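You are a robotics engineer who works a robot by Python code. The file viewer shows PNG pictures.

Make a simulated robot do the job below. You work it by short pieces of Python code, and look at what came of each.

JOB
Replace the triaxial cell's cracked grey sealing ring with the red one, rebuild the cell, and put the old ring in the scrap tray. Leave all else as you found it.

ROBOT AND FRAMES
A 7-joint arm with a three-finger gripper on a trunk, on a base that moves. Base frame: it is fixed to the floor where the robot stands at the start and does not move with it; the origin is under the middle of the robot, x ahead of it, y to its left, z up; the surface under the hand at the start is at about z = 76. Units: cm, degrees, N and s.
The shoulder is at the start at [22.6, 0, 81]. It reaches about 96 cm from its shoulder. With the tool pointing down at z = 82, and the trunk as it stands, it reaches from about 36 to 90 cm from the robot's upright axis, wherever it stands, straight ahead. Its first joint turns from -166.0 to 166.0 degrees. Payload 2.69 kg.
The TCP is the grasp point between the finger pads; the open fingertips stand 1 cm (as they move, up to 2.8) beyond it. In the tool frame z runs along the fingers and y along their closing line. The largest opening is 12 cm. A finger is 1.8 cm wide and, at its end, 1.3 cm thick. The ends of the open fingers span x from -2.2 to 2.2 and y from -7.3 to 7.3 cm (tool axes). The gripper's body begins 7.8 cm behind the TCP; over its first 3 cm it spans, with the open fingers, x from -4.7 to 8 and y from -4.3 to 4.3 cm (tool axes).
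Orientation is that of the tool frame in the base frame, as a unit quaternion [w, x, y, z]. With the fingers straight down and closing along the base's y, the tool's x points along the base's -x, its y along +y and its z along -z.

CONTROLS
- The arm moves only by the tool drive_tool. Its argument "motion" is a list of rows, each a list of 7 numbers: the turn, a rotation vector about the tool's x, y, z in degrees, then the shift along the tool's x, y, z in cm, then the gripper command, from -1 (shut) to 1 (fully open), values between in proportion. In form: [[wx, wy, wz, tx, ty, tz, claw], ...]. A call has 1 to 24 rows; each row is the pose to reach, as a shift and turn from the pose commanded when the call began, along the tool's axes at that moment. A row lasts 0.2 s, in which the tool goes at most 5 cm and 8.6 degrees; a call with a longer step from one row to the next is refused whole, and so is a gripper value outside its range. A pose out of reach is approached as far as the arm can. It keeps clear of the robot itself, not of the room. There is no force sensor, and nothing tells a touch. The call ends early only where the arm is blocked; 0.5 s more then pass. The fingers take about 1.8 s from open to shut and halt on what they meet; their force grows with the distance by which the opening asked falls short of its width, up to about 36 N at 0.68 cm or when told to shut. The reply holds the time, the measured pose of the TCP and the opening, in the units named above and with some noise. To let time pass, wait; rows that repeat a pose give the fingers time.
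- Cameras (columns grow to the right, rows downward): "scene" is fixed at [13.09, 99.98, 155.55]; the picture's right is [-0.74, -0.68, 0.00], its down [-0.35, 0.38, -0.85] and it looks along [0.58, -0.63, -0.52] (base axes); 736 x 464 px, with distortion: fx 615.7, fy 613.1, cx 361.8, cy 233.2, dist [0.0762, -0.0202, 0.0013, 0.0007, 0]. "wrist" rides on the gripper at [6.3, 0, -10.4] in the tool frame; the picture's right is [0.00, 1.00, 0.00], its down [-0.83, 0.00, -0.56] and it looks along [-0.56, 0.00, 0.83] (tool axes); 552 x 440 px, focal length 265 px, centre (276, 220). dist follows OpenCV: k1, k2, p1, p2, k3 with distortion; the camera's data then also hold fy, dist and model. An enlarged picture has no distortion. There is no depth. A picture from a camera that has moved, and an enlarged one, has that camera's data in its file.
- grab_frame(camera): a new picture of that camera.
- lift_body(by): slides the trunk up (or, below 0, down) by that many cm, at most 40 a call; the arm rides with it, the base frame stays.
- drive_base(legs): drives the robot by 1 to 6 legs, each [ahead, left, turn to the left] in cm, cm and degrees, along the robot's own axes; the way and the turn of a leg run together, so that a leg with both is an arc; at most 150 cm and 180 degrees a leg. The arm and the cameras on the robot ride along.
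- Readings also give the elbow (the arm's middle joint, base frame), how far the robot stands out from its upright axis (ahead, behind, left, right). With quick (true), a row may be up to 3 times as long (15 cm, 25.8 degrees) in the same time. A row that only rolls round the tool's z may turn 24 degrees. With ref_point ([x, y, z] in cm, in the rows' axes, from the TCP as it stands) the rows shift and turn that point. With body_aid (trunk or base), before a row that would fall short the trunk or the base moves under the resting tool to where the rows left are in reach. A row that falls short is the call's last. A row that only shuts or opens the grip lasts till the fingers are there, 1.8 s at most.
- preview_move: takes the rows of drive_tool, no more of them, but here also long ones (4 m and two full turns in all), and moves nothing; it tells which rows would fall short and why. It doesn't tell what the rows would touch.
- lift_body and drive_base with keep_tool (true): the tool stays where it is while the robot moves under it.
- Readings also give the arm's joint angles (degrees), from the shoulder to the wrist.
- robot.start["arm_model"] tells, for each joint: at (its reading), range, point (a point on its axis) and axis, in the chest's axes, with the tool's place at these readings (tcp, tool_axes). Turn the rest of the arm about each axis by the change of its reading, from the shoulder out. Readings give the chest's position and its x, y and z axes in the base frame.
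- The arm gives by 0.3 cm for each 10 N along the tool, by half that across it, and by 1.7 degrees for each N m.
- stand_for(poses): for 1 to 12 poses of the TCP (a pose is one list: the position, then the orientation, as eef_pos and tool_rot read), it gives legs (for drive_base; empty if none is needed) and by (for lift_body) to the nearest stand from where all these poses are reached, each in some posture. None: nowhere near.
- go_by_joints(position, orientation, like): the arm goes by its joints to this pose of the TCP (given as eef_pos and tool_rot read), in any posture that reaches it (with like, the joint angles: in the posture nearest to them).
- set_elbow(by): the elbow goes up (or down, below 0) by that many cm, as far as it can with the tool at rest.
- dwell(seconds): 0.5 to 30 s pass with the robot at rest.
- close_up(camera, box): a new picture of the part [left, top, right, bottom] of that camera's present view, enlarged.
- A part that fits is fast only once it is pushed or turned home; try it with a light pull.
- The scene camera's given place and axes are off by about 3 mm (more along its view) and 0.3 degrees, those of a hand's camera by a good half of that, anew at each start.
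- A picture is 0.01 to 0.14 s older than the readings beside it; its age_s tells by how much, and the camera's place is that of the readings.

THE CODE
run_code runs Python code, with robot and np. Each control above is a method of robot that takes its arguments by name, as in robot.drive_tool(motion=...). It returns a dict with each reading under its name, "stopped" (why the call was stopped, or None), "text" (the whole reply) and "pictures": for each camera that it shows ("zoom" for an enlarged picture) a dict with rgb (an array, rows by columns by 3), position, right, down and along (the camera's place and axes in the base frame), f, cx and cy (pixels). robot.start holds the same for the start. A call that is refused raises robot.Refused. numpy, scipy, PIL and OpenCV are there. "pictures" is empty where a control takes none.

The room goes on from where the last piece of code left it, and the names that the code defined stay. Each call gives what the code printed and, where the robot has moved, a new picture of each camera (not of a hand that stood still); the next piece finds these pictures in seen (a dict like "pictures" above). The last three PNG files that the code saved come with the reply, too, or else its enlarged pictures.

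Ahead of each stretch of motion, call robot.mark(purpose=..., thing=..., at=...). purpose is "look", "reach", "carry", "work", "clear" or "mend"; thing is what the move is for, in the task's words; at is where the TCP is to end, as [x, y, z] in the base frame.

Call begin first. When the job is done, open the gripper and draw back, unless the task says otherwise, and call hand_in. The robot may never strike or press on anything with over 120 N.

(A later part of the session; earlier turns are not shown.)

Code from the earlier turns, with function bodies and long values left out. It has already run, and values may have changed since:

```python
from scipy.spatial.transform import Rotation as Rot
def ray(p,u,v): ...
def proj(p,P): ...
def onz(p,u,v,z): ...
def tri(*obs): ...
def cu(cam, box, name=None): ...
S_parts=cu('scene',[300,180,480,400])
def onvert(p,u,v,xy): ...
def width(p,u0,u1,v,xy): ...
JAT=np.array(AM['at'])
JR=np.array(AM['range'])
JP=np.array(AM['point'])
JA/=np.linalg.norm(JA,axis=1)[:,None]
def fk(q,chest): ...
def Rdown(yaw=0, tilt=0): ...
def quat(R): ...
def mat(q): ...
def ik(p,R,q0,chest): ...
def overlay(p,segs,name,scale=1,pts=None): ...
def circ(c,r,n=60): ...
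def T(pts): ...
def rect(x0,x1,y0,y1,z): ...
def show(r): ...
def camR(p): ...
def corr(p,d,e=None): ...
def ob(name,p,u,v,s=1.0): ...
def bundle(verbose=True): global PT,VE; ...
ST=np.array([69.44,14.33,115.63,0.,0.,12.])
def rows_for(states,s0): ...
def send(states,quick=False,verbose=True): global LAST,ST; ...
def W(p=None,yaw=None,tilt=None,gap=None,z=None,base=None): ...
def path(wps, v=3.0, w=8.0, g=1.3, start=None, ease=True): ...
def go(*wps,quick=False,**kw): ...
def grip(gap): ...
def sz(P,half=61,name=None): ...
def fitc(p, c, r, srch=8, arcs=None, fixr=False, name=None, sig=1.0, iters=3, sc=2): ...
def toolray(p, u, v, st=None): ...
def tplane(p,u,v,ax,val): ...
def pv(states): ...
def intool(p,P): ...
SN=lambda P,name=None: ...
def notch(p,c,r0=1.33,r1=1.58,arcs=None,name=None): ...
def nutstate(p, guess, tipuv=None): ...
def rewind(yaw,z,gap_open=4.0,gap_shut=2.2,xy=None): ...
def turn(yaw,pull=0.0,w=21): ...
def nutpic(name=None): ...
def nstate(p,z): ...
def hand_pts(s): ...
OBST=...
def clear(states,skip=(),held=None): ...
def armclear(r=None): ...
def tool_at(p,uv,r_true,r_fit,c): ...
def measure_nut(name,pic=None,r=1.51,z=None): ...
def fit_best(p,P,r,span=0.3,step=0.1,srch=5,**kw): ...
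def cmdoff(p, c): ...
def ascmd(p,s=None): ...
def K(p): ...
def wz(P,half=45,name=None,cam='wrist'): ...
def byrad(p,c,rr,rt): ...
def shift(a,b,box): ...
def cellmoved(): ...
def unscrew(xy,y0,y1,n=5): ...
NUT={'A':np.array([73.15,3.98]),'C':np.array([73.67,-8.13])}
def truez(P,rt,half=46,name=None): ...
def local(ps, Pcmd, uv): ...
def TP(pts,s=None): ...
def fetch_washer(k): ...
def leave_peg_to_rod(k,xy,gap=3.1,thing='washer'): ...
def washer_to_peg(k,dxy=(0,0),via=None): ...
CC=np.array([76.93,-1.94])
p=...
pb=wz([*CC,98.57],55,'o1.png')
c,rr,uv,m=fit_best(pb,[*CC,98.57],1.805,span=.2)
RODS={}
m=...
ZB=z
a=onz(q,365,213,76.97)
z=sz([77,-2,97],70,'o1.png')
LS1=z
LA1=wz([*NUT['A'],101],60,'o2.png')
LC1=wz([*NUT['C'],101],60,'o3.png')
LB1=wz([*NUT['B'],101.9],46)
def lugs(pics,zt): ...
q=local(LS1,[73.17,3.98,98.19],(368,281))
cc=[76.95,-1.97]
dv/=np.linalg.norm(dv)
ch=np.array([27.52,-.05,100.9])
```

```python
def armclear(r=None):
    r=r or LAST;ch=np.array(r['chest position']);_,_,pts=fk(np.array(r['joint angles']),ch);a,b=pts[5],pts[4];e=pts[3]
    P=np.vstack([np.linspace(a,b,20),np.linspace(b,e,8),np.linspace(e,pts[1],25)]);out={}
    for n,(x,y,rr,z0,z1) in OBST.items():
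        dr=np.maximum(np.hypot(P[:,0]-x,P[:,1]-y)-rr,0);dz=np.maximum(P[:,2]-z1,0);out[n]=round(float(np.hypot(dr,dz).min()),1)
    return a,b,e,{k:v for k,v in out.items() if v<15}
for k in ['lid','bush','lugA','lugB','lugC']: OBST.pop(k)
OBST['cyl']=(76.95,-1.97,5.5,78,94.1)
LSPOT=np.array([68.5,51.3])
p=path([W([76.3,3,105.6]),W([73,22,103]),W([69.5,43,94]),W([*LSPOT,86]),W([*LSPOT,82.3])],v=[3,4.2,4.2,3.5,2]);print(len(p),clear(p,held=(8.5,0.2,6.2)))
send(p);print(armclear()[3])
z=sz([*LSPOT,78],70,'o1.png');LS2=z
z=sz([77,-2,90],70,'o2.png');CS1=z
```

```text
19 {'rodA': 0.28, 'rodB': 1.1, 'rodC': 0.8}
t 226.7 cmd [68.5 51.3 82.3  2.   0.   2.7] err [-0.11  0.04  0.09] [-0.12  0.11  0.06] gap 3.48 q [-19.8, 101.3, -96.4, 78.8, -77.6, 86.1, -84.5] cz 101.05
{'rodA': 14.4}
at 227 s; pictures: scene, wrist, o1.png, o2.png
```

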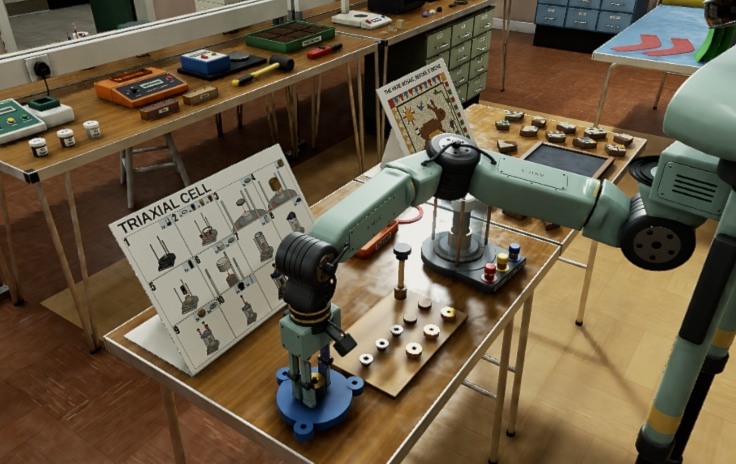

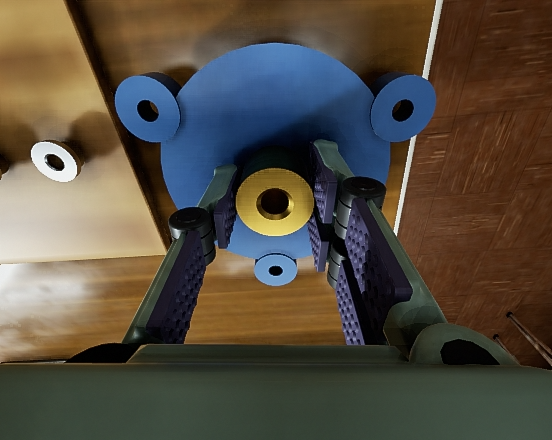

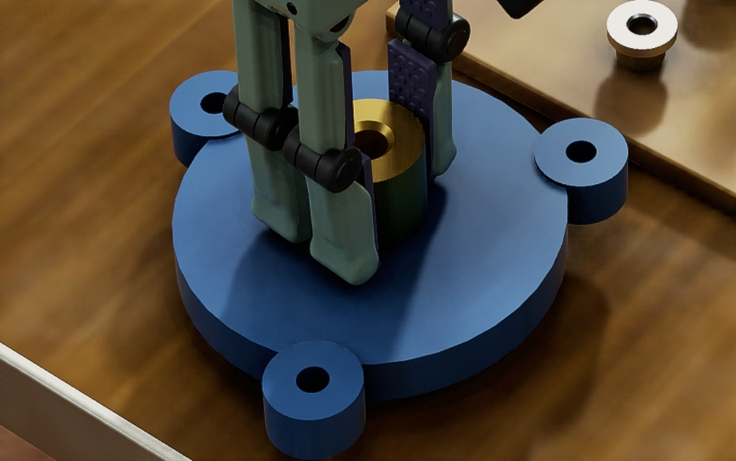

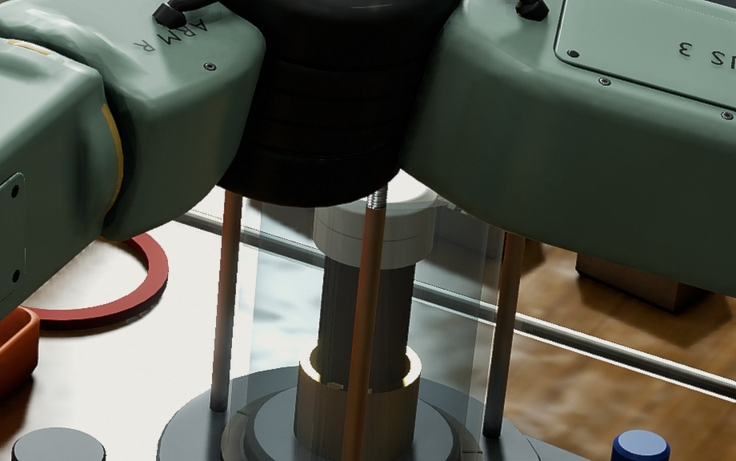

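```python
print(LAST['elbow'])
def scene_z(ps,xy,uv): return onvert(K(ps),*uv,xy)[2]
def holez(ps,guess):
    c,r,uv,m=fit_best(ps,guess,.5,span=.3,step=.15,srch=5);return uv
uv0=holez(LS2,onz(K(LS2),313,379,79.3));P0=onz(K(LS2),*uv0,79.3)
go(W(z=81.0),v=.5)
z=sz([*LSPOT,78],70,'o1.png');uv1=holez(z,P0-[0,0,1.1]);print(uv0,uv1,'drop',P0[2]-onvert(K(z),*uv1,P0[:2])[2])
```

```text
[69.98, 15.24, 107.8]
t 227.7 cmd [68.5 51.3 81.   2.   0.   2.7] err [0.08 0.04 0.38] [-0.11 -0.    0.06] gap 3.48 q [-19.8, 100.5, -97.0, 78.9, -78.2, 85.4, -84.4] cz 101.06
[312.22 379.18] [313.84 401.45] drop 0.9629243043269611
at 228 s; pictures: scene, wrist, o1.png
```

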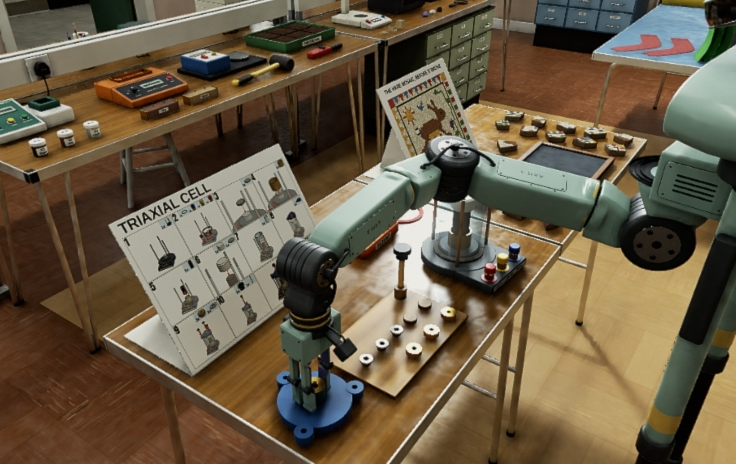

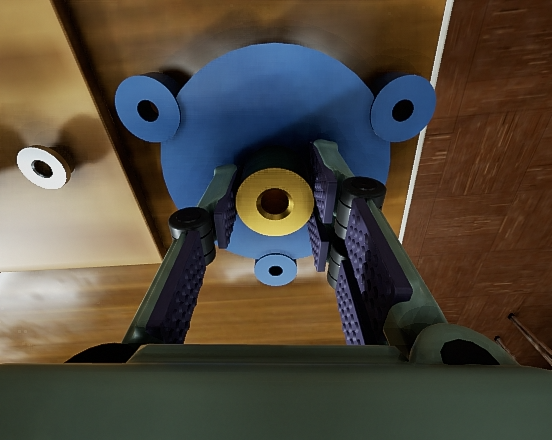

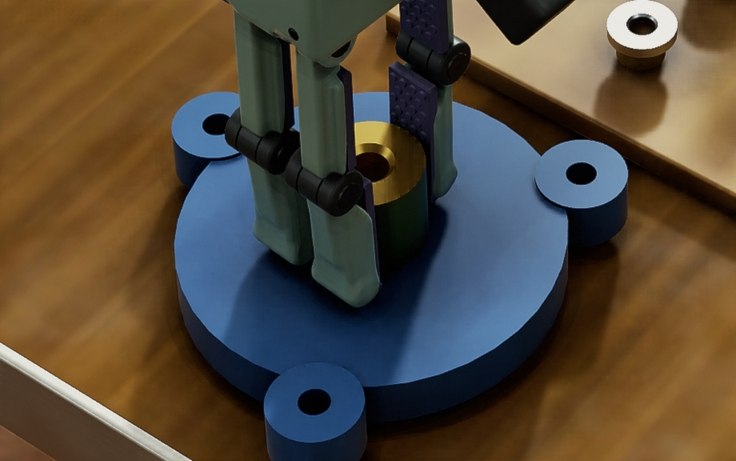

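```python
robot.mark(purpose='clear',thing='lid of the cell',at=[*LSPOT,86])
send([W(z=81.3),W(z=81.3,gap=4.8)]);LID_PUT=ST.copy()
OBST['lid_t']=(*LSPOT,8.5,76,78.4);OBST['bush_t']=(*LSPOT,1.85,76,81.2)
CC=np.array([76.98,-2.02])
robot.mark(purpose='reach',thing='clear cylinder',at=[*CC,91.8])
p=path([W(z=85.5),W([70,42,97],gap=7),W([74,18,104],gap=10.5,yaw=0),W([76.7,1,103.5],gap=12,yaw=-3),W([*CC,100.5],gap=12,yaw=-3)],v=[2,4.4,4.4,4.2,2]);print(len(p),clear(p[2:]))
send(p);print(armclear()[3],LAST['elbow'])
CY1=wz([*CC,93],130,'o1.png');CS2=sz([77,-2,93],60,'o2.png');CS3=sz([77,-2,82],60,'o3.png')
```

```text
t 228.8 cmd [68.5 51.3 81.3  2.   0.   4.8] err [0.08 0.05 0.07] [-0.11 -0.    0.06] gap 4.75 q [-19.8, 100.5, -97.0, 78.9, -78.2, 85.4, -84.4] cz 101.05
20 {'rodA': 2.05, 'rodC': 2.18, 'bush_t': 1.56}
t 233.1 cmd [ 76.98  -2.02 100.5   -3.     0.    12.  ] err [-0.03  0.17 -0.01] [ 0.11 -0.12  0.25] gap 11.89 q [63.3, 106.5, -64.0, 112.8, -63.7, 105.9, -120.1] cz 100.81
{} [55.74, -28.89, 112.67]
at 233 s; pictures: scene, wrist, o1.png, o2.png, o3.png
```

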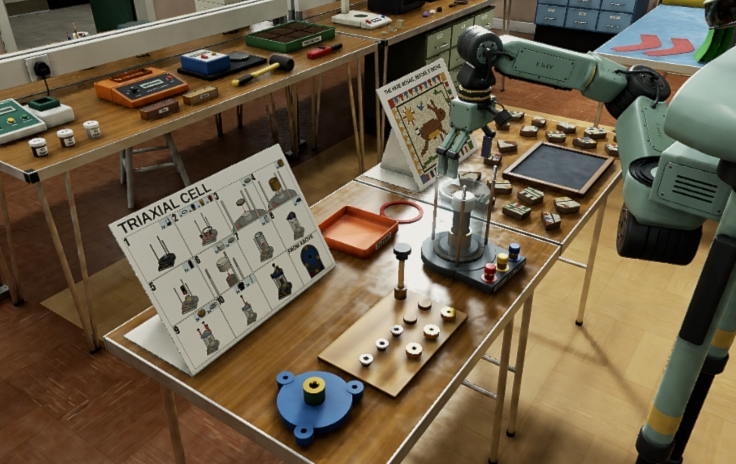

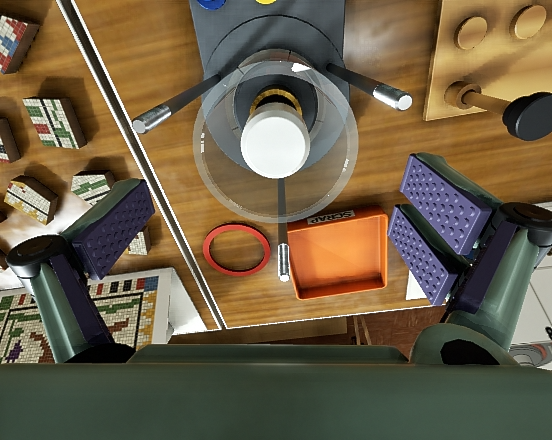

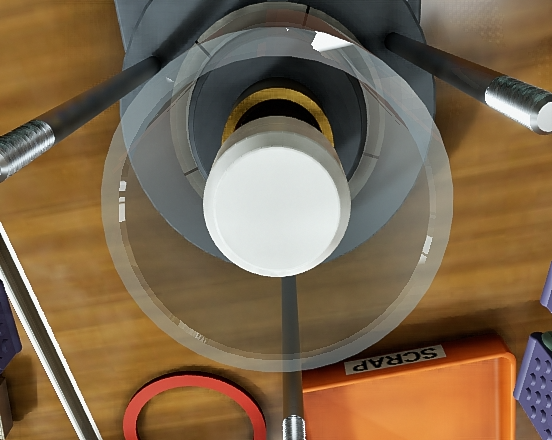

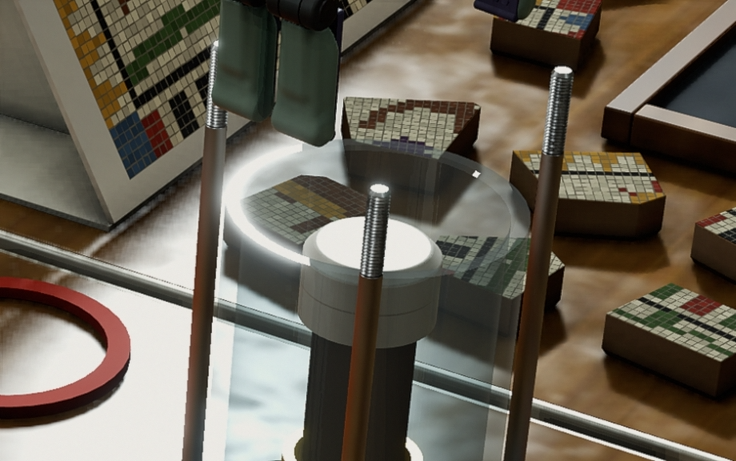

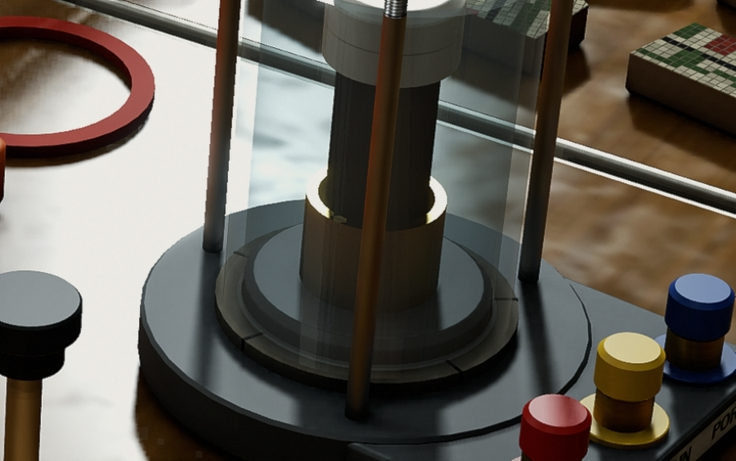

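```python
for z_ in (93.8,94.0,94.2):
    a=fitc(CY1,[*CC,z_],5.4,srch=6);q=local(CS2,[73.17,3.95,98.19],(380,189));b=fitc(q,[*CC,z_],5.4,srch=5);print(z_,a[0],a[1],a[3],'|',b[0],b[1],b[3])
a=fitc(CY1,[*CC,94.0],5.4,srch=6,name='o1.png');b=fitc(q,[*CC,94.0],5.4,srch=5,name='o2.png')
print('inner',fitc(CY1,[*a[0][:2],94.0],4.9,srch=4))
CAP0=wz([*CC,92],55,'o3.png');c,r,uv,m=fit_best(CAP0,[*CC,92.5],2.2,span=.1,srch=10);print('cap',c,r,m)
for k in 'ACB':
    pr=wz([*NUT[k],97.2],46);c2,r2,uv,m=fit_best(pr,[*NUT[k],98.19],.3);print(k,c2,r2,m)
```

```text
93.8 [76.956 -2.017 93.8  ] 5.452448226896159 0.005712601275605245 | [77.146 -2.261 93.8  ] 5.42611031608706 0.017200839997770778
94.0 [76.883 -2.012 94.   ] 5.38856505819227 0.005792317814296233 | [76.95  -1.932 94.   ] 5.415674777481027 0.01973780599297914
94.2 [76.81  -2.007 94.2  ] 5.324836822554545 0.006055192242787388 | [77.056 -1.948 94.2  ] 5.286249639281694 0.05799742016473175
inner (array([76.883, -2.01 , 94.   ]), np.float64(4.8657373569479265), array([276.565, 228.706]), np.float64(0.0077654952072769845))
cap [77.001 -2.039 92.5  ] 2.202846340634477 0.010232731009818252
A [73.181  3.952 98.19 ] 0.29753129493659286 0.0016894881439803444
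C [73.652 -8.208 98.19 ] 0.2994105788902334 0.002450307546537439
B [83.938 -1.719 98.19 ] 0.2998933615233692 0.0028468789829549923
at 233 s; pictures: o1.png, o2.png, o3.png
```

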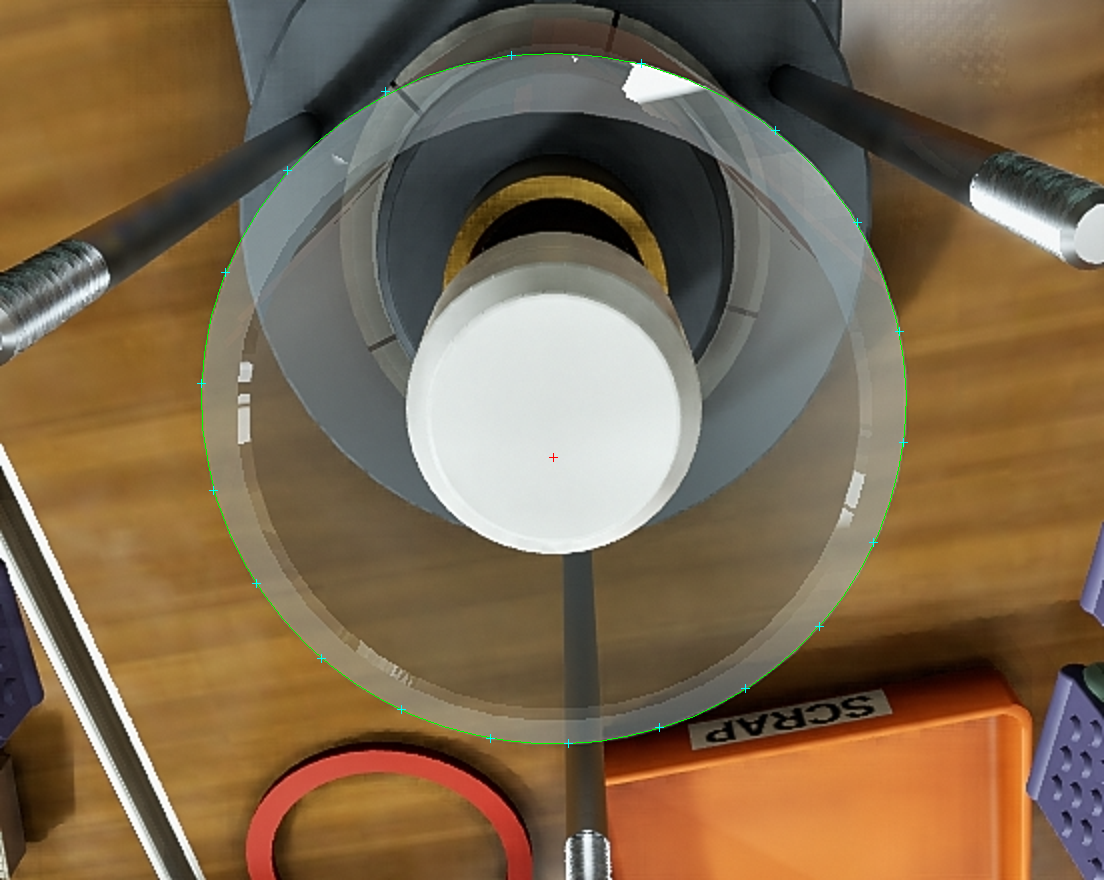

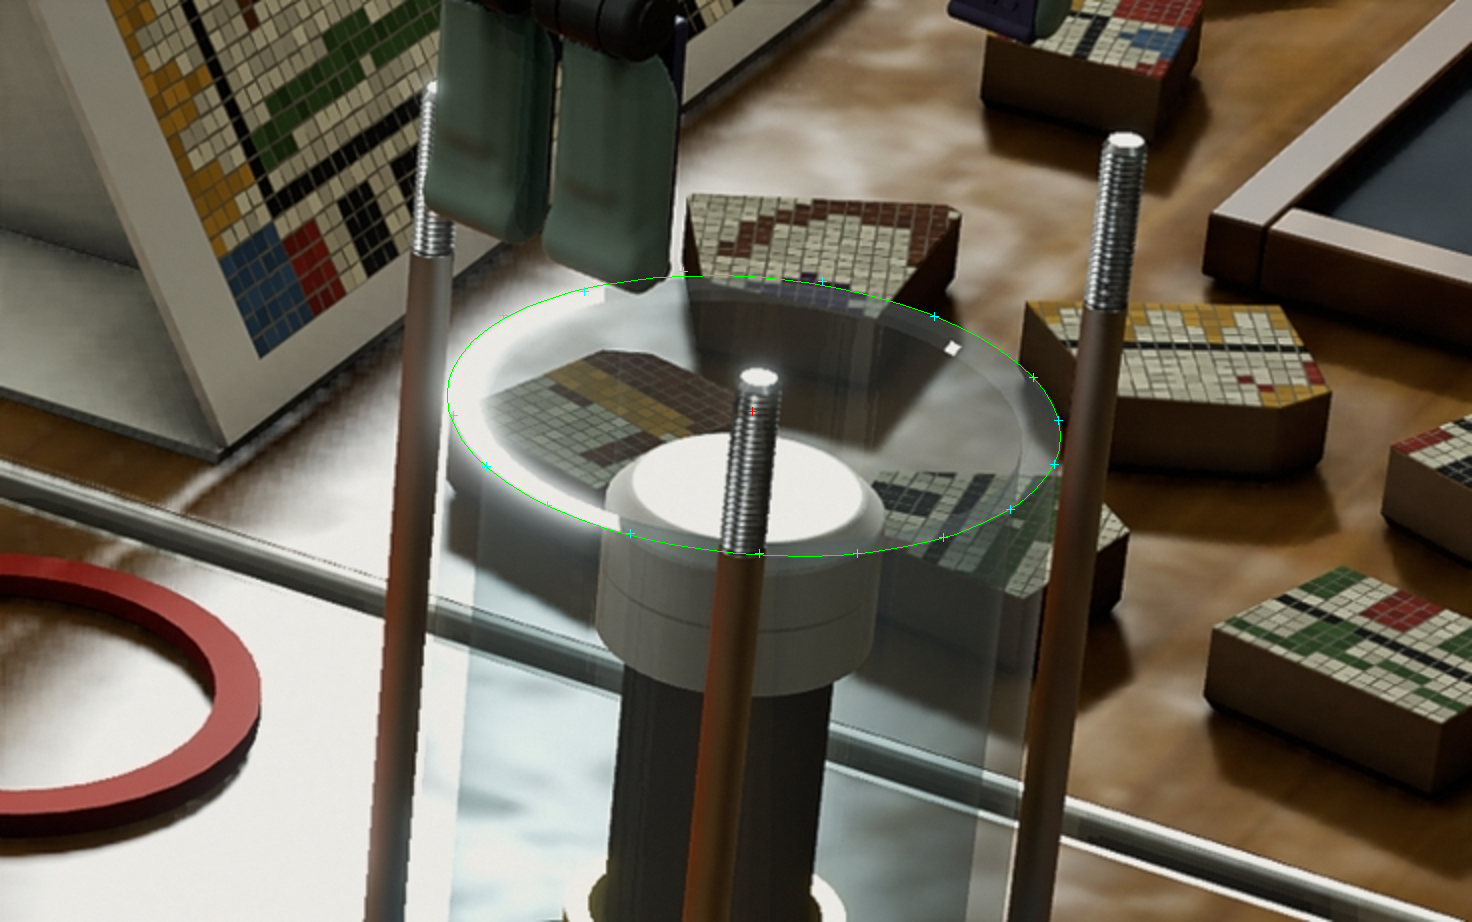

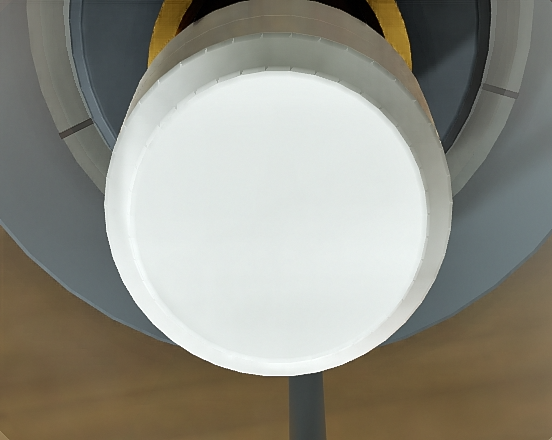

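```python
p=path([W([76.91,-2.0,98.5]),W([76.91,-2.0,91.8])],v=[1.5,2]);print(clear(p))
send(p);grip(10.15);CYL_GET=ST.copy()
CY2=wz([76.91,-2,92],200,'o1.png')
robot.mark(purpose='carry',thing='clear cylinder',at=[85.3,36,88.8])
go(W(z=92.6),W(z=94.5),v=[.5,.9])
z=sz([77,-2,82],60,'o2.png')
```

```text
{'rodA': 1.4, 'rodB': 2.28, 'rodC': 1.59, 'cyl': 0.47}
t 235.0 cmd [76.91 -2.   91.8  -3.    0.   12.  ] err [-0.12 -0.11  0.02] [-0.   -0.11  0.25] gap 11.89 q [66.1, 104.1, -74.5, 120.6, -70.0, 95.6, -119.7] cz 100.83
t 236.5 cmd [76.91 -2.   91.8  -3.    0.   10.15] err [-0.12 -0.08  0.06] [ 0.23 -0.12  0.14] gap 10.7 q [66.1, 104.1, -74.4, 120.6, -69.9, 95.5, -119.7] cz 100.83
t 238.1 cmd [76.91 -2.   94.5  -3.    0.   10.15] err [-0.11  0.02  0.05] [-0.01 -0.23  0.14] gap 10.7 q [65.9, 105.8, -71.6, 118.6, -67.2, 97.7, -120.2] cz 100.82
at 238 s; pictures: scene, wrist, o1.png, o2.png
```

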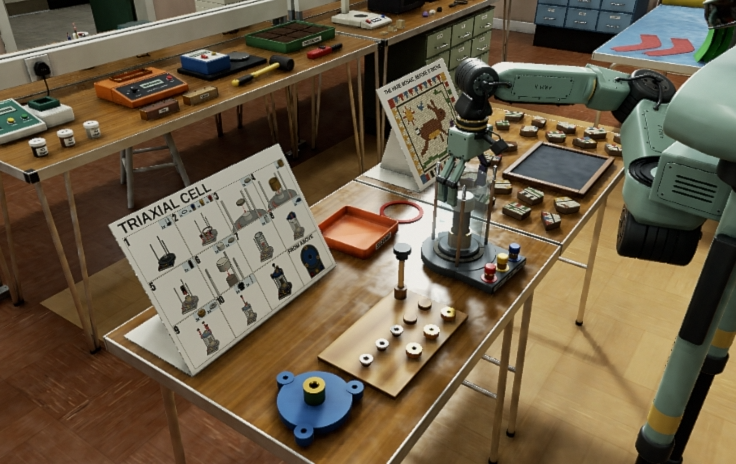

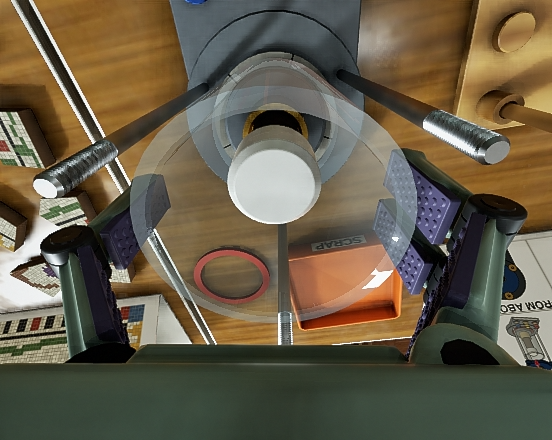

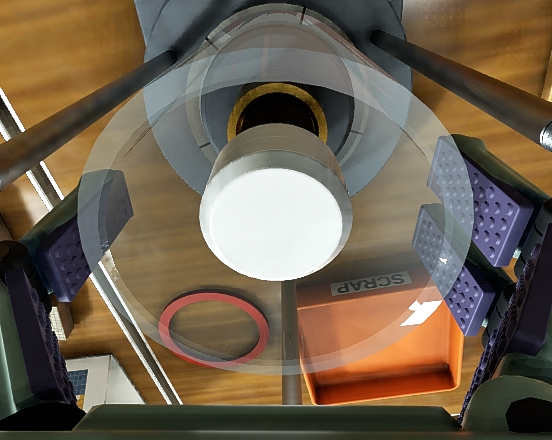

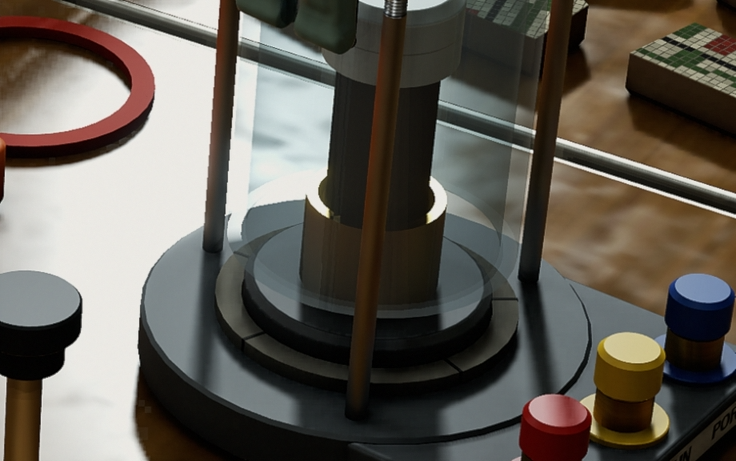

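```python
q=local(z,[73.17,3.95,98.19],tuple(proj(K(z),[73.17,3.95,98.19])[0]+ (np.array([380,189])-proj(K(CS2),[73.17,3.95,98.19])[0])))
SOFF=q['position']-K(z)['position'];print('scene offset',SOFF)
def SK(p):
    q=dict(K(p));q['position']=q['position']+SOFF;q['fixed']=True;return q
cc=np.array([76.92,-2.0]);dv=np.array([13.09,99.98])-cc;dv/=np.linalg.norm(dv)
print('cyl bottom',onvert(q,372,319,cc+5.4*dv),'ring top',onvert(q,372,378,cc+5.7*dv),'ring bottom',onvert(q,372,390,cc+5.7*dv),'rod foot',onvert(q,356,419,np.array([73.17,3.95])+.4*dv),'boss top',onvert(q,375,338,cc+4.3*dv),'sleeve top',onvert(q,378,229,cc+2.65*dv))
OBST.pop('cyl');OBST['spec']=(76.95,-2.0,2.65,78,92.5)
CSPOT=np.array([85.3,35.5])
p=path([W(z=110),W([77.2,-1,113]),W([79.5,10,112.8]),W([83.5,25,107.5]),W([*CSPOT,97]),W([*CSPOT,89.6])],v=[2.6,2,3.5,4,3.5,2.2])
print(len(p),clear(p,held=(5.4,-2.2,13)));print(pv(p[::2]))
print([s[:3].round(1).tolist() for s in p])
```

```text
scene offset [ 0.039  0.053 -0.048]
cyl bottom [73.813  2.427 81.53 ] ring top [73.471  2.568 79.177] ring bottom [73.433  2.545 78.653] rod foot [72.915  4.262 78.481] boss top [74.242  1.399 80.013] sleeve top [75.362  0.152 83.683]
24 {'rodA': 1.39, 'rodB': 1.18, 'rodC': 1.25, 'spec': -2.62}
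every row is in reach
[[76.9, -2.0, 95.8], [76.9, -2.0, 98.2], [76.9, -2.0, 101.0], [76.9, -2.0, 103.6], [76.9, -2.0, 106.1], [76.9, -2.0, 108.4], [76.9, -2.0, 110.6], [77.1, -1.3, 112.8], [77.5, 0.3, 113.0], [78.2, 3.8, 112.9], [79.1, 8.0, 112.9], [79.9, 11.8, 112.6], [81.0, 15.6, 111.7], [82.1, 19.5, 110.3], [83.1, 23.1, 108.5], [83.7, 26.2, 106.8], [84.3, 29.5, 104.5], [84.8, 32.6, 101.8], [85.2, 34.8, 99.1], [85.3, 35.5, 96.7], [85.3, 35.5, 94.4], [85.3, 35.5, 92.2], [85.3, 35.5, 90.4], [85.3, 35.5, 89.6]]
at 238 s; pictures: scene, wrist
```

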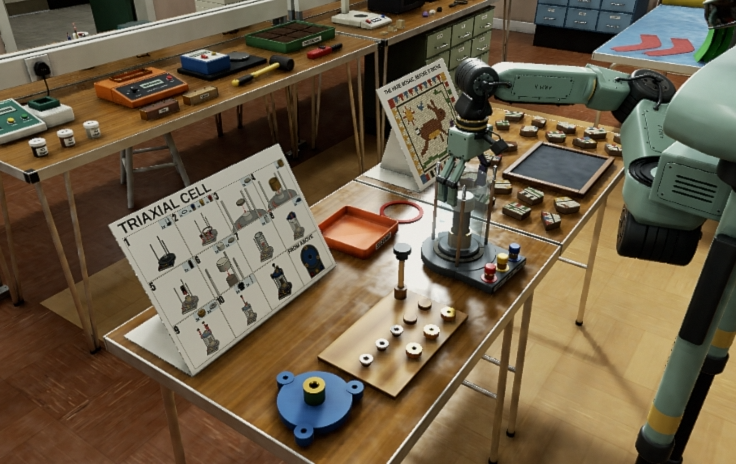

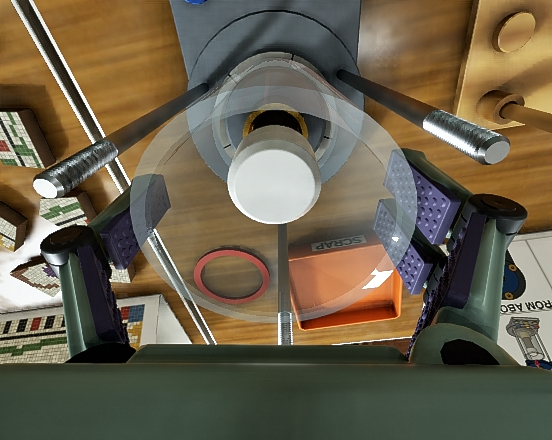

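```python
def path24(wps,v,**kw):
    v=np.broadcast_to(np.array(v,float),len(wps)).copy()
    for k in range(12):
        p=path(wps,v=np.minimum(v*1.04**k,4.6),**kw)
        if len(p)<=24: return p
    return path(wps,v=v,**kw)
p=path24([W(z=110.5),W([77.2,-1,113.2]),W([79.5,10,113]),W([83.5,25,107.5]),W([*CSPOT,97]),W([*CSPOT,90]),W([*CSPOT,88.85])],[2.8,2,3.5,4,3.5,2.5,.7])
print(len(p),clear(p,held=(5.4,-2.2,13),skip=['spec']))
send(p);print(armclear()[3],LAST['elbow'])
z=sz([*CSPOT,80],75,'o1.png');SP1=sz([77,-2,86],60,'o2.png')
```

```text
24 {'rodA': 1.39, 'rodB': 1.19, 'rodC': 1.25}
t 243.4 cmd [85.3  35.5  88.85 -3.    0.   10.15] err [-0.08 -0.01  0.09] [ 0.11 -0.12 -0.09] gap 10.7 q [3.1, 105.0, -91.0, 77.8, -75.2, 92.0, -102.3] cz 100.8
{'rodA': 11.7} [72.46, 1.65, 109.96]
at 243 s; pictures: scene, wrist, o1.png, o2.png
```

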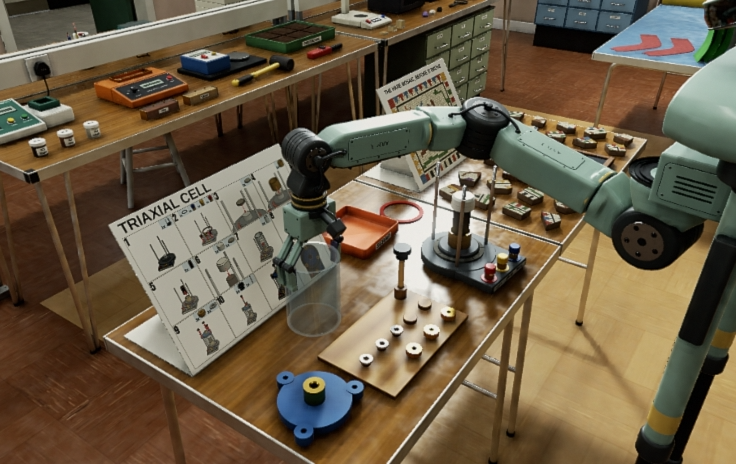

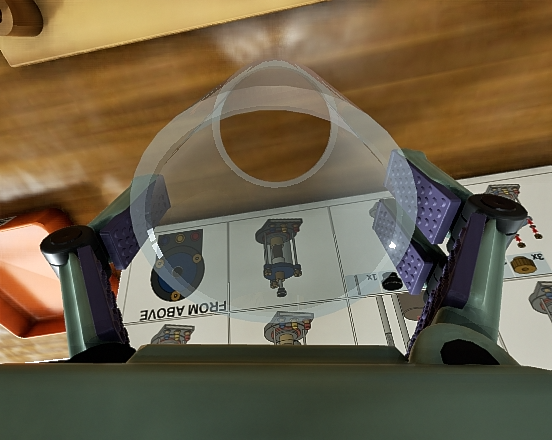

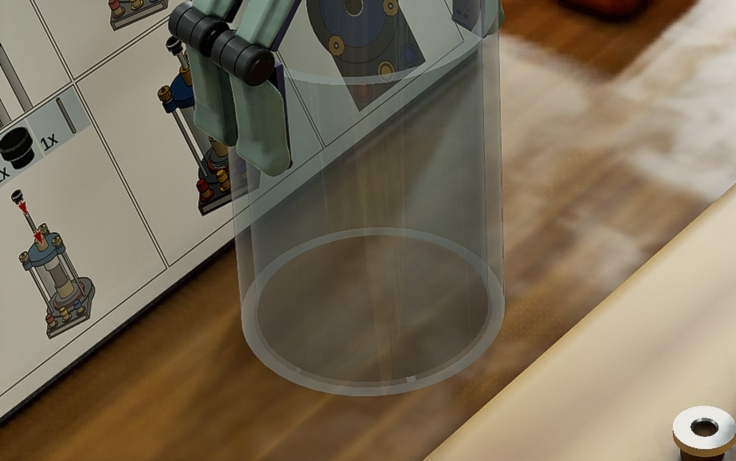

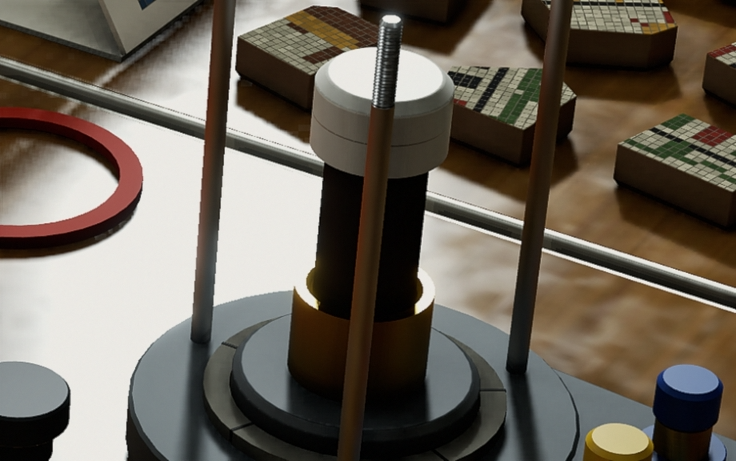

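```python
q=SK(z)
for z_ in (75.8,76.0,76.2): print(z_,fitc(q,[85.25,35.5,z_],5.4,srch=6,arcs=[(40,230)])[:2])
c,r,uv,m=fitc(q,[85.25,35.5,76],5.4,srch=6,arcs=[(40,230)]);print('foot z',onvert(q,*uv,[85.25,35.5]))
AP=cu('scene',[270,60,600,268]);q=SK(AP)
ch=np.array(LAST['chest position']);qq=np.array(LAST['joint angles'])
def fk_axes(qq,ch):
    R=np.eye(3);t=np.zeros(3);pts=[];ax=[]
    for i in range(7):
        pts.append(R@JP[i]+t+ch);ax.append(R@JA[i]);Ri=Rot.from_rotvec(JA[i]*np.radians(qq[i]-JAT[i])).as_matrix();t=t+R@(JP[i]-Ri@JP[i]);R=R@Ri
    return np.array(pts),np.array(ax)
def circ3(c,n,r,k=30):
    a=np.cross(n,[.3,.5,.81]);a/=np.linalg.norm(a);b=np.cross(n,a);t=np.linspace(0,2*np.pi,k);return c+r*(np.outer(np.cos(t),a)+np.outer(np.sin(t),b))
pts,ax=fk_axes(qq,ch);print(pts,ax)
segs=[np.array([pts[1],pts[2],pts[3],pts[4],pts[5]])]
for s_ in (-5,5): segs.append((circ3(pts[3]+s_*ax[3],ax[3],5),(255,0,0)))
for s_ in (0,8,16): segs.append((circ3(pts[4]+s_*ax[4],ax[4],4),(0,255,255)))
for s_ in (-4,4): segs.append((circ3(pts[5]+s_*ax[5],ax[5],4),(255,0,255)))
for s_ in (5,20): segs.append((circ3(pts[2]+s_*ax[2],ax[2],5),(255,255,0)))
overlay(q,segs,'o1.png',2)
```

```text
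75.8 (array([85.422, 35.421, 75.8  ]), np.float64(5.401961717769865))
76.0 (array([85.24 , 35.583, 76.   ]), np.float64(5.3881780175577205))
76.2 (array([85.058, 35.745, 76.2  ]), np.float64(5.3750948055149115))
foot z [85.287 35.541 75.948]
[[ 37.62    0.03  110.8  ]
 [ 37.62    0.03  100.8  ]
 [ 48.035  -0.532 103.596]
 [ 72.543   1.67  110.059]
 [ 78.834  11.856 111.406]
 [ 85.229  35.468 112.35 ]
 [ 85.246  35.497 105.35 ]] [[ 0.     0.    -1.   ]
 [-0.054 -0.999  0.   ]
 [ 0.965 -0.052  0.259]
 [-0.257  0.031  0.966]
 [ 0.261  0.965  0.038]
 [-0.965  0.261 -0.001]
 [ 0.002  0.003 -1.   ]]
at 243 s; pictures: o1.png
```

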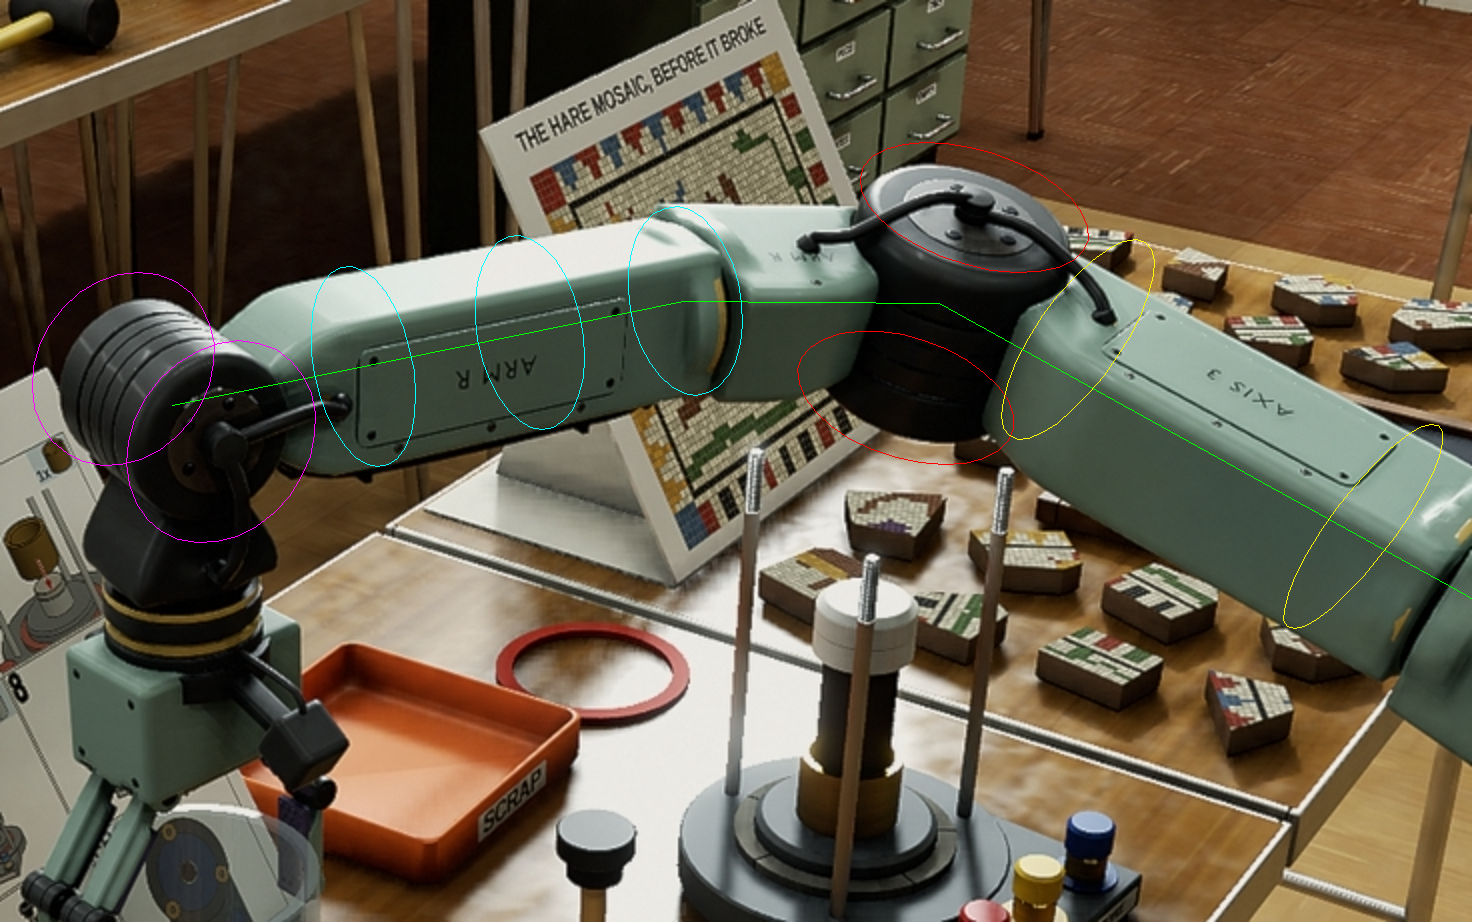

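```python
def track(states,q=None,ch=None):
    q=np.array(LAST['joint angles'] if q is None else q,float);ch=np.array(LAST['chest position']) if ch is None else ch;Q=[]
    for s in states:
        R=Rdown(s[3],s[4])
        for it in range(8):
            a,b,_=fk(q,ch);pts,ax=fk_axes(q,ch);J=np.vstack([np.cross(ax,a-pts).T,20*ax.T])
            e=np.r_[s[:3]-a,20*Rot.from_matrix(R@b.T).as_rotvec()];Wt=np.ones(7)
            dq=np.degrees(np.linalg.pinv(J)@e)
            hit=(q+dq>JR[:,1])|(q+dq<JR[:,0])
            if hit.any(): J2=J.copy();J2[:,hit]=0;dq=np.degrees(np.linalg.pinv(J2)@e)
            q=q+dq
        Q.append(q.copy())
    return Q,ch
def arm_room(states):
    Q,ch=track(states);out={}
    for q in Q:
        pts,ax=fk_axes(q,ch)
        segs=[(np.linspace(pts[5]-4*ax[4],pts[4],20),4.2),(np.linspace(pts[4],pts[3],8),4.8),(np.linspace(pts[3]-1.5*ax[3],pts[3]+1.5*ax[3],3),5.2),(np.linspace(pts[3],pts[1],25),5.5)]
        for n,(x,y,rr,z0,z1) in OBST.items():
            for P,rad in segs:
                dr=np.maximum(np.hypot(P[:,0]-x,P[:,1]-y)-rr,0);dz=np.maximum(P[:,2]-z1,0);out[n]=min(out.get(n,99),round(float(np.hypot(dr,dz).min()-rad),1))
    return {k:v for k,v in out.items() if v<5},Q[-1].round(0)
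robot.mark(purpose='clear',thing='clear cylinder',at=[*CSPOT,94])
grip(12);CYL_PUT=ST.copy()
OBST['cyl_t']=(*CSPOT,5.4,76,91)
CAPC=np.array([77.0,-2.03])
robot.mark(purpose='reach',thing='top cap of the specimen',at=[*CAPC,92.85])
p=path24([W(z=93.3),W([84.7,32,97.5],gap=11.5),W([81,15,103.5],gap=8),W([77.3,-.5,103],gap=6.4),W([*CAPC,100],gap=6.4),W([*CAPC,96.5],gap=6.4)],[2,3,4.2,4.2,2.5,1.8]);print(len(p),clear(p[3:]),arm_room(p))
send(p)
pc=wz([*CAPC,92.3],70,'o1.png');c,r,uv,m=fit_best(pc,[*CAPC,92.5],2.2,span=.1,srch=8);print('cap',c,r,m)
z=sz([*CSPOT,82],90,'o2.png')
```

```text
t 244.1 cmd [85.3  35.5  88.85 -3.    0.   12.  ] err [-0.07  0.1   0.05] [ 0.11 -0.12 -0.09] gap 12.02 q [3.0, 105.1, -91.0, 77.7, -75.1, 92.1, -102.3] cz 100.8
18 {'rodA': 1.54, 'rodC': 1.9, 'spec': 1.37, 'cyl_t': 3.15} ({}, array([  64.,  103.,  -67.,  117.,  -68.,  104., -119.]))
t 248.0 cmd [77.   -2.03 96.5  -3.    0.    6.4 ] err [-0.09  0.    0.  ] [-0.11  0.12 -0.09] gap 6.43 q [64.9, 106.1, -69.1, 116.4, -65.9, 100.8, -120.2] cz 100.79
cap [76.988 -2.061 92.5  ] 2.2054301347275875 0.009646605629393346
at 248 s; pictures: scene, wrist, o1.png, o2.png
```

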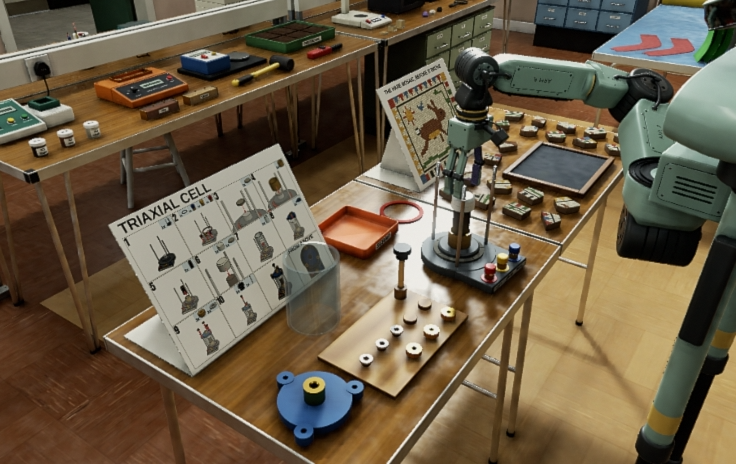

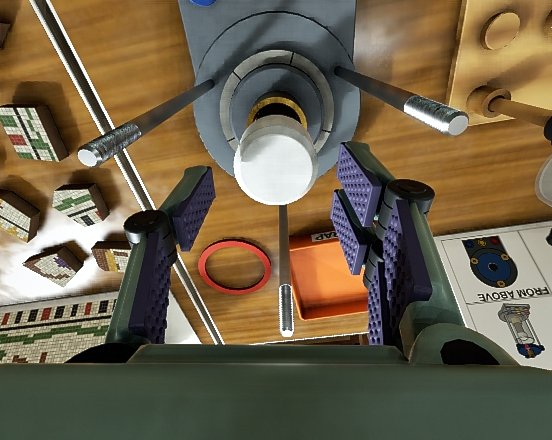

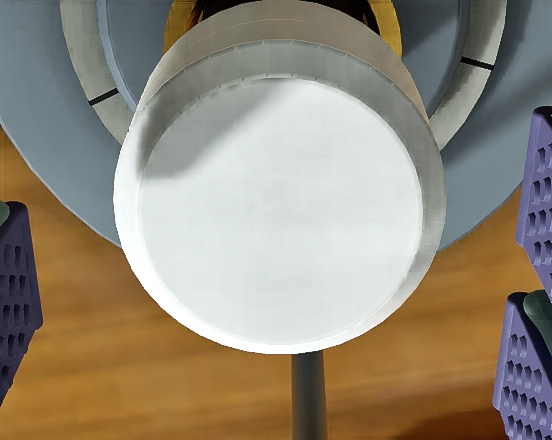

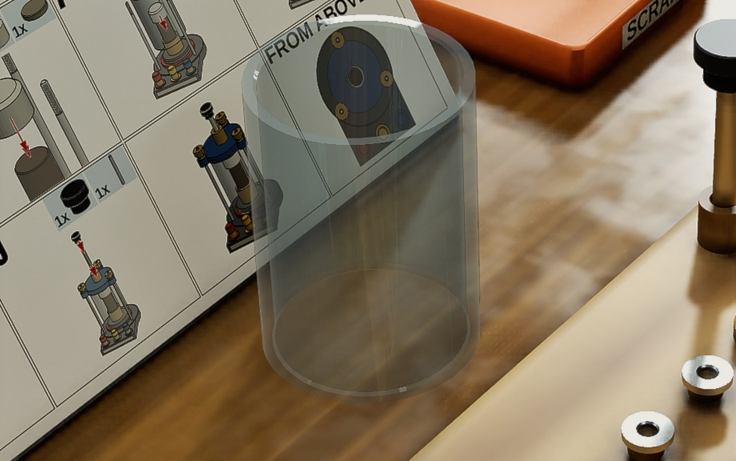

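```python
go(W([76.98,-2.06,92.85],gap=6.0),v=1.4);grip(4.4);CAP_GET=ST.copy()
robot.mark(purpose='carry',thing='top cap of the specimen',at=[85.5,12.5,79.5])
go(W(z=93.6),W(z=96.0),v=[.45,.9])
SP2=sz([77,-2,88],60,'o1.png');CAP1=wz([77,-2,93],90,'o2.png')
```

```text
t 249.4 cmd [76.98 -2.06 92.85 -3.    0.    6.  ] err [-0.09 -0.01 -0.02] [-0.11  0.12  0.02] gap 6.09 q [65.3, 103.4, -72.6, 119.3, -69.6, 98.2, -119.4] cz 100.79
t 250.9 cmd [76.98 -2.06 92.85 -3.    0.    4.4 ] err [-0.09 -0.02 -0.01] [-0.11  0.12  0.02] gap 4.92 q [65.3, 103.4, -72.6, 119.3, -69.6, 98.2, -119.5] cz 100.79
t 252.5 cmd [76.98 -2.06 96.   -3.    0.    4.4 ] err [-0.1   0.01  0.18] [-0.11  0.12  0.02] gap 4.92 q [65.2, 106.1, -69.6, 116.8, -66.0, 100.2, -120.3] cz 100.81
at 253 s; pictures: scene, wrist, o1.png, o2.png
```

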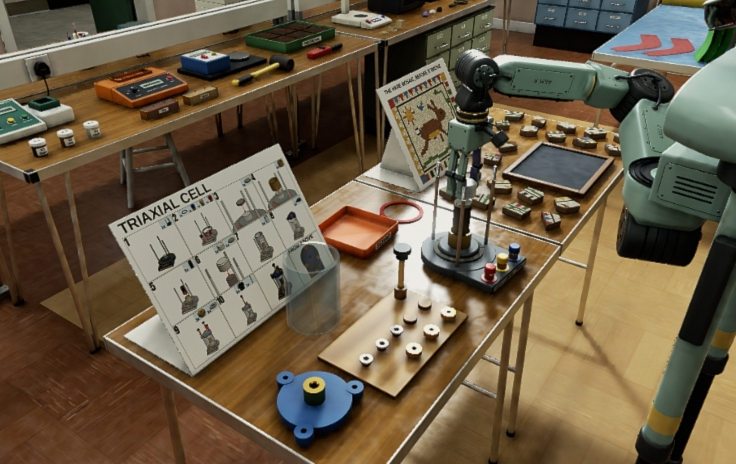

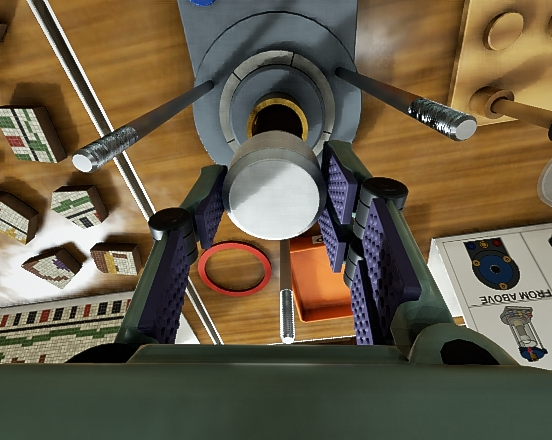

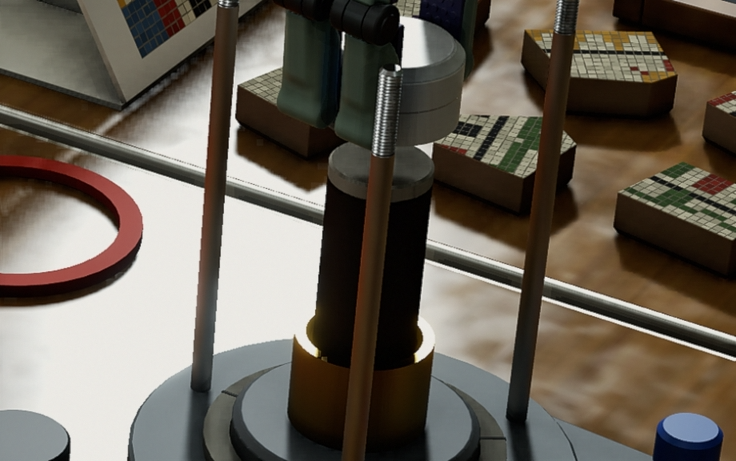

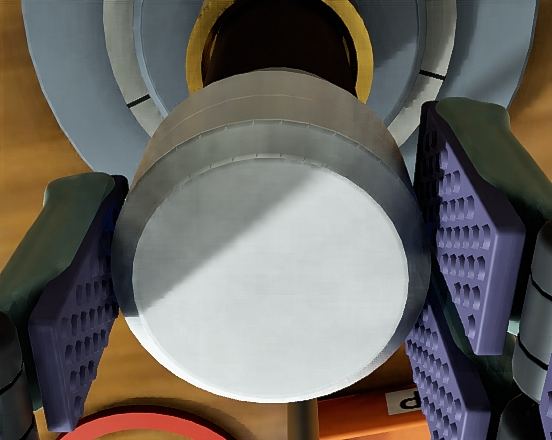

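```python
q=SK(SP2);cc=np.array([76.95,-2.0])
print('stone top',onvert(q,381,164,cc),'w',width(q,328,435,170,cc),'stone bottom',onvert(q,379,202,cc+1.9*dv),'sample w',width(q,322,429,230,cc),width(q,316,421,300,cc),'cap bottom',onvert(q,410,145,cc+2.5*np.array([-.75,.66])))
OBST['spec']=(76.95,-2.0,1.95,78,91.0);OBST['sleeve']=(76.95,-2.0,2.65,78,83.7)
OBST['tray1']=(93.5,11.5,1.2,76,79.2);OBST['tray2']=(94.5,6,1.2,76,79.2)
for spot in ([85.5,12.5],[86,13.5],[66,9.8]):
    p=path24([W(z=101.5),W([*(CAPC+.15*(np.array(spot)-CAPC)),103.4]),W([*(CAPC+.8*(np.array(spot)-CAPC)),102.3]),W([*spot,94]),W([*spot,81]),W([*spot,79.35])],[2,2.5,3.5,3.5,3.5,.9])
    print(spot,len(p),clear(p,held=(2.5,.3,3.35)),arm_room(p))
```

```text
stone top [76.945 -2.003 90.738] w 3.876759190017754 stone bottom [75.883 -0.426 90.215] sample w 3.9144351169962768 3.885320420612938 cap bottom [74.877 -0.471 92.885]
[85.5, 12.5] 17 {'piston': 2.3, 'rodA': 2.0, 'rodB': 3.44, 'rodC': 2.45, 'spec': 2.56} ({'rodB': 3.1, 'rodC': 3.1}, array([  37.,  100.,  -95.,  105.,  -82.,   83., -111.]))
[86, 13.5] 18 {'piston': 1.44, 'rodA': 2.0, 'rodB': 3.53, 'rodC': 2.45, 'spec': 2.53} ({'rodB': 3.2, 'rodC': 3.1}, array([  36.,  100.,  -95.,  103.,  -81.,   83., -111.]))
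[66, 9.8] 17 {'rodA': 1.34, 'rodC': 2.45, 'nutA_b': 3.21, 'spec': 2.54} ({'rodA': 4.9}, array([ 52., 108., -92., 142., -80.,  74., -89.]))
at 253 s; pictures: none, as the robot has not moved
```

```python
spot=CAPSPOT=np.array([85.5,12.5])
p=path24([W(z=101.5),W([*(CAPC+.15*(spot-CAPC)),103.4]),W([*(CAPC+.8*(spot-CAPC)),102.3]),W([*spot,94]),W([*spot,81]),W([*spot,79.3])],[2,2.5,3.5,3.5,3.5,.8])
send(p);print(arm_room([ST]),LAST['elbow'])
z=sz([*spot,78],40,'o1.png');pc=wz([*spot,78],90,'o2.png')
q=SK(z);print(proj(q,[np.r_[spot+2.5*dv,75.95]]))
```

```text
t 256.5 cmd [85.5 12.5 79.3 -3.   0.   4.4] err [ 0.01 -0.02  0.06] [-0.11  0.12  0.02] gap 4.92 q [37.5, 99.5, -94.4, 104.6, -81.8, 83.6, -110.7] cz 100.84
({'rodB': 3.0, 'rodC': 3.0}, array([  38.,   99.,  -94.,  105.,  -82.,   83., -111.])) [67.75, -19.0, 106.48]
[[354.101 355.745]]
at 257 s; pictures: scene, wrist, o1.png, o2.png
```

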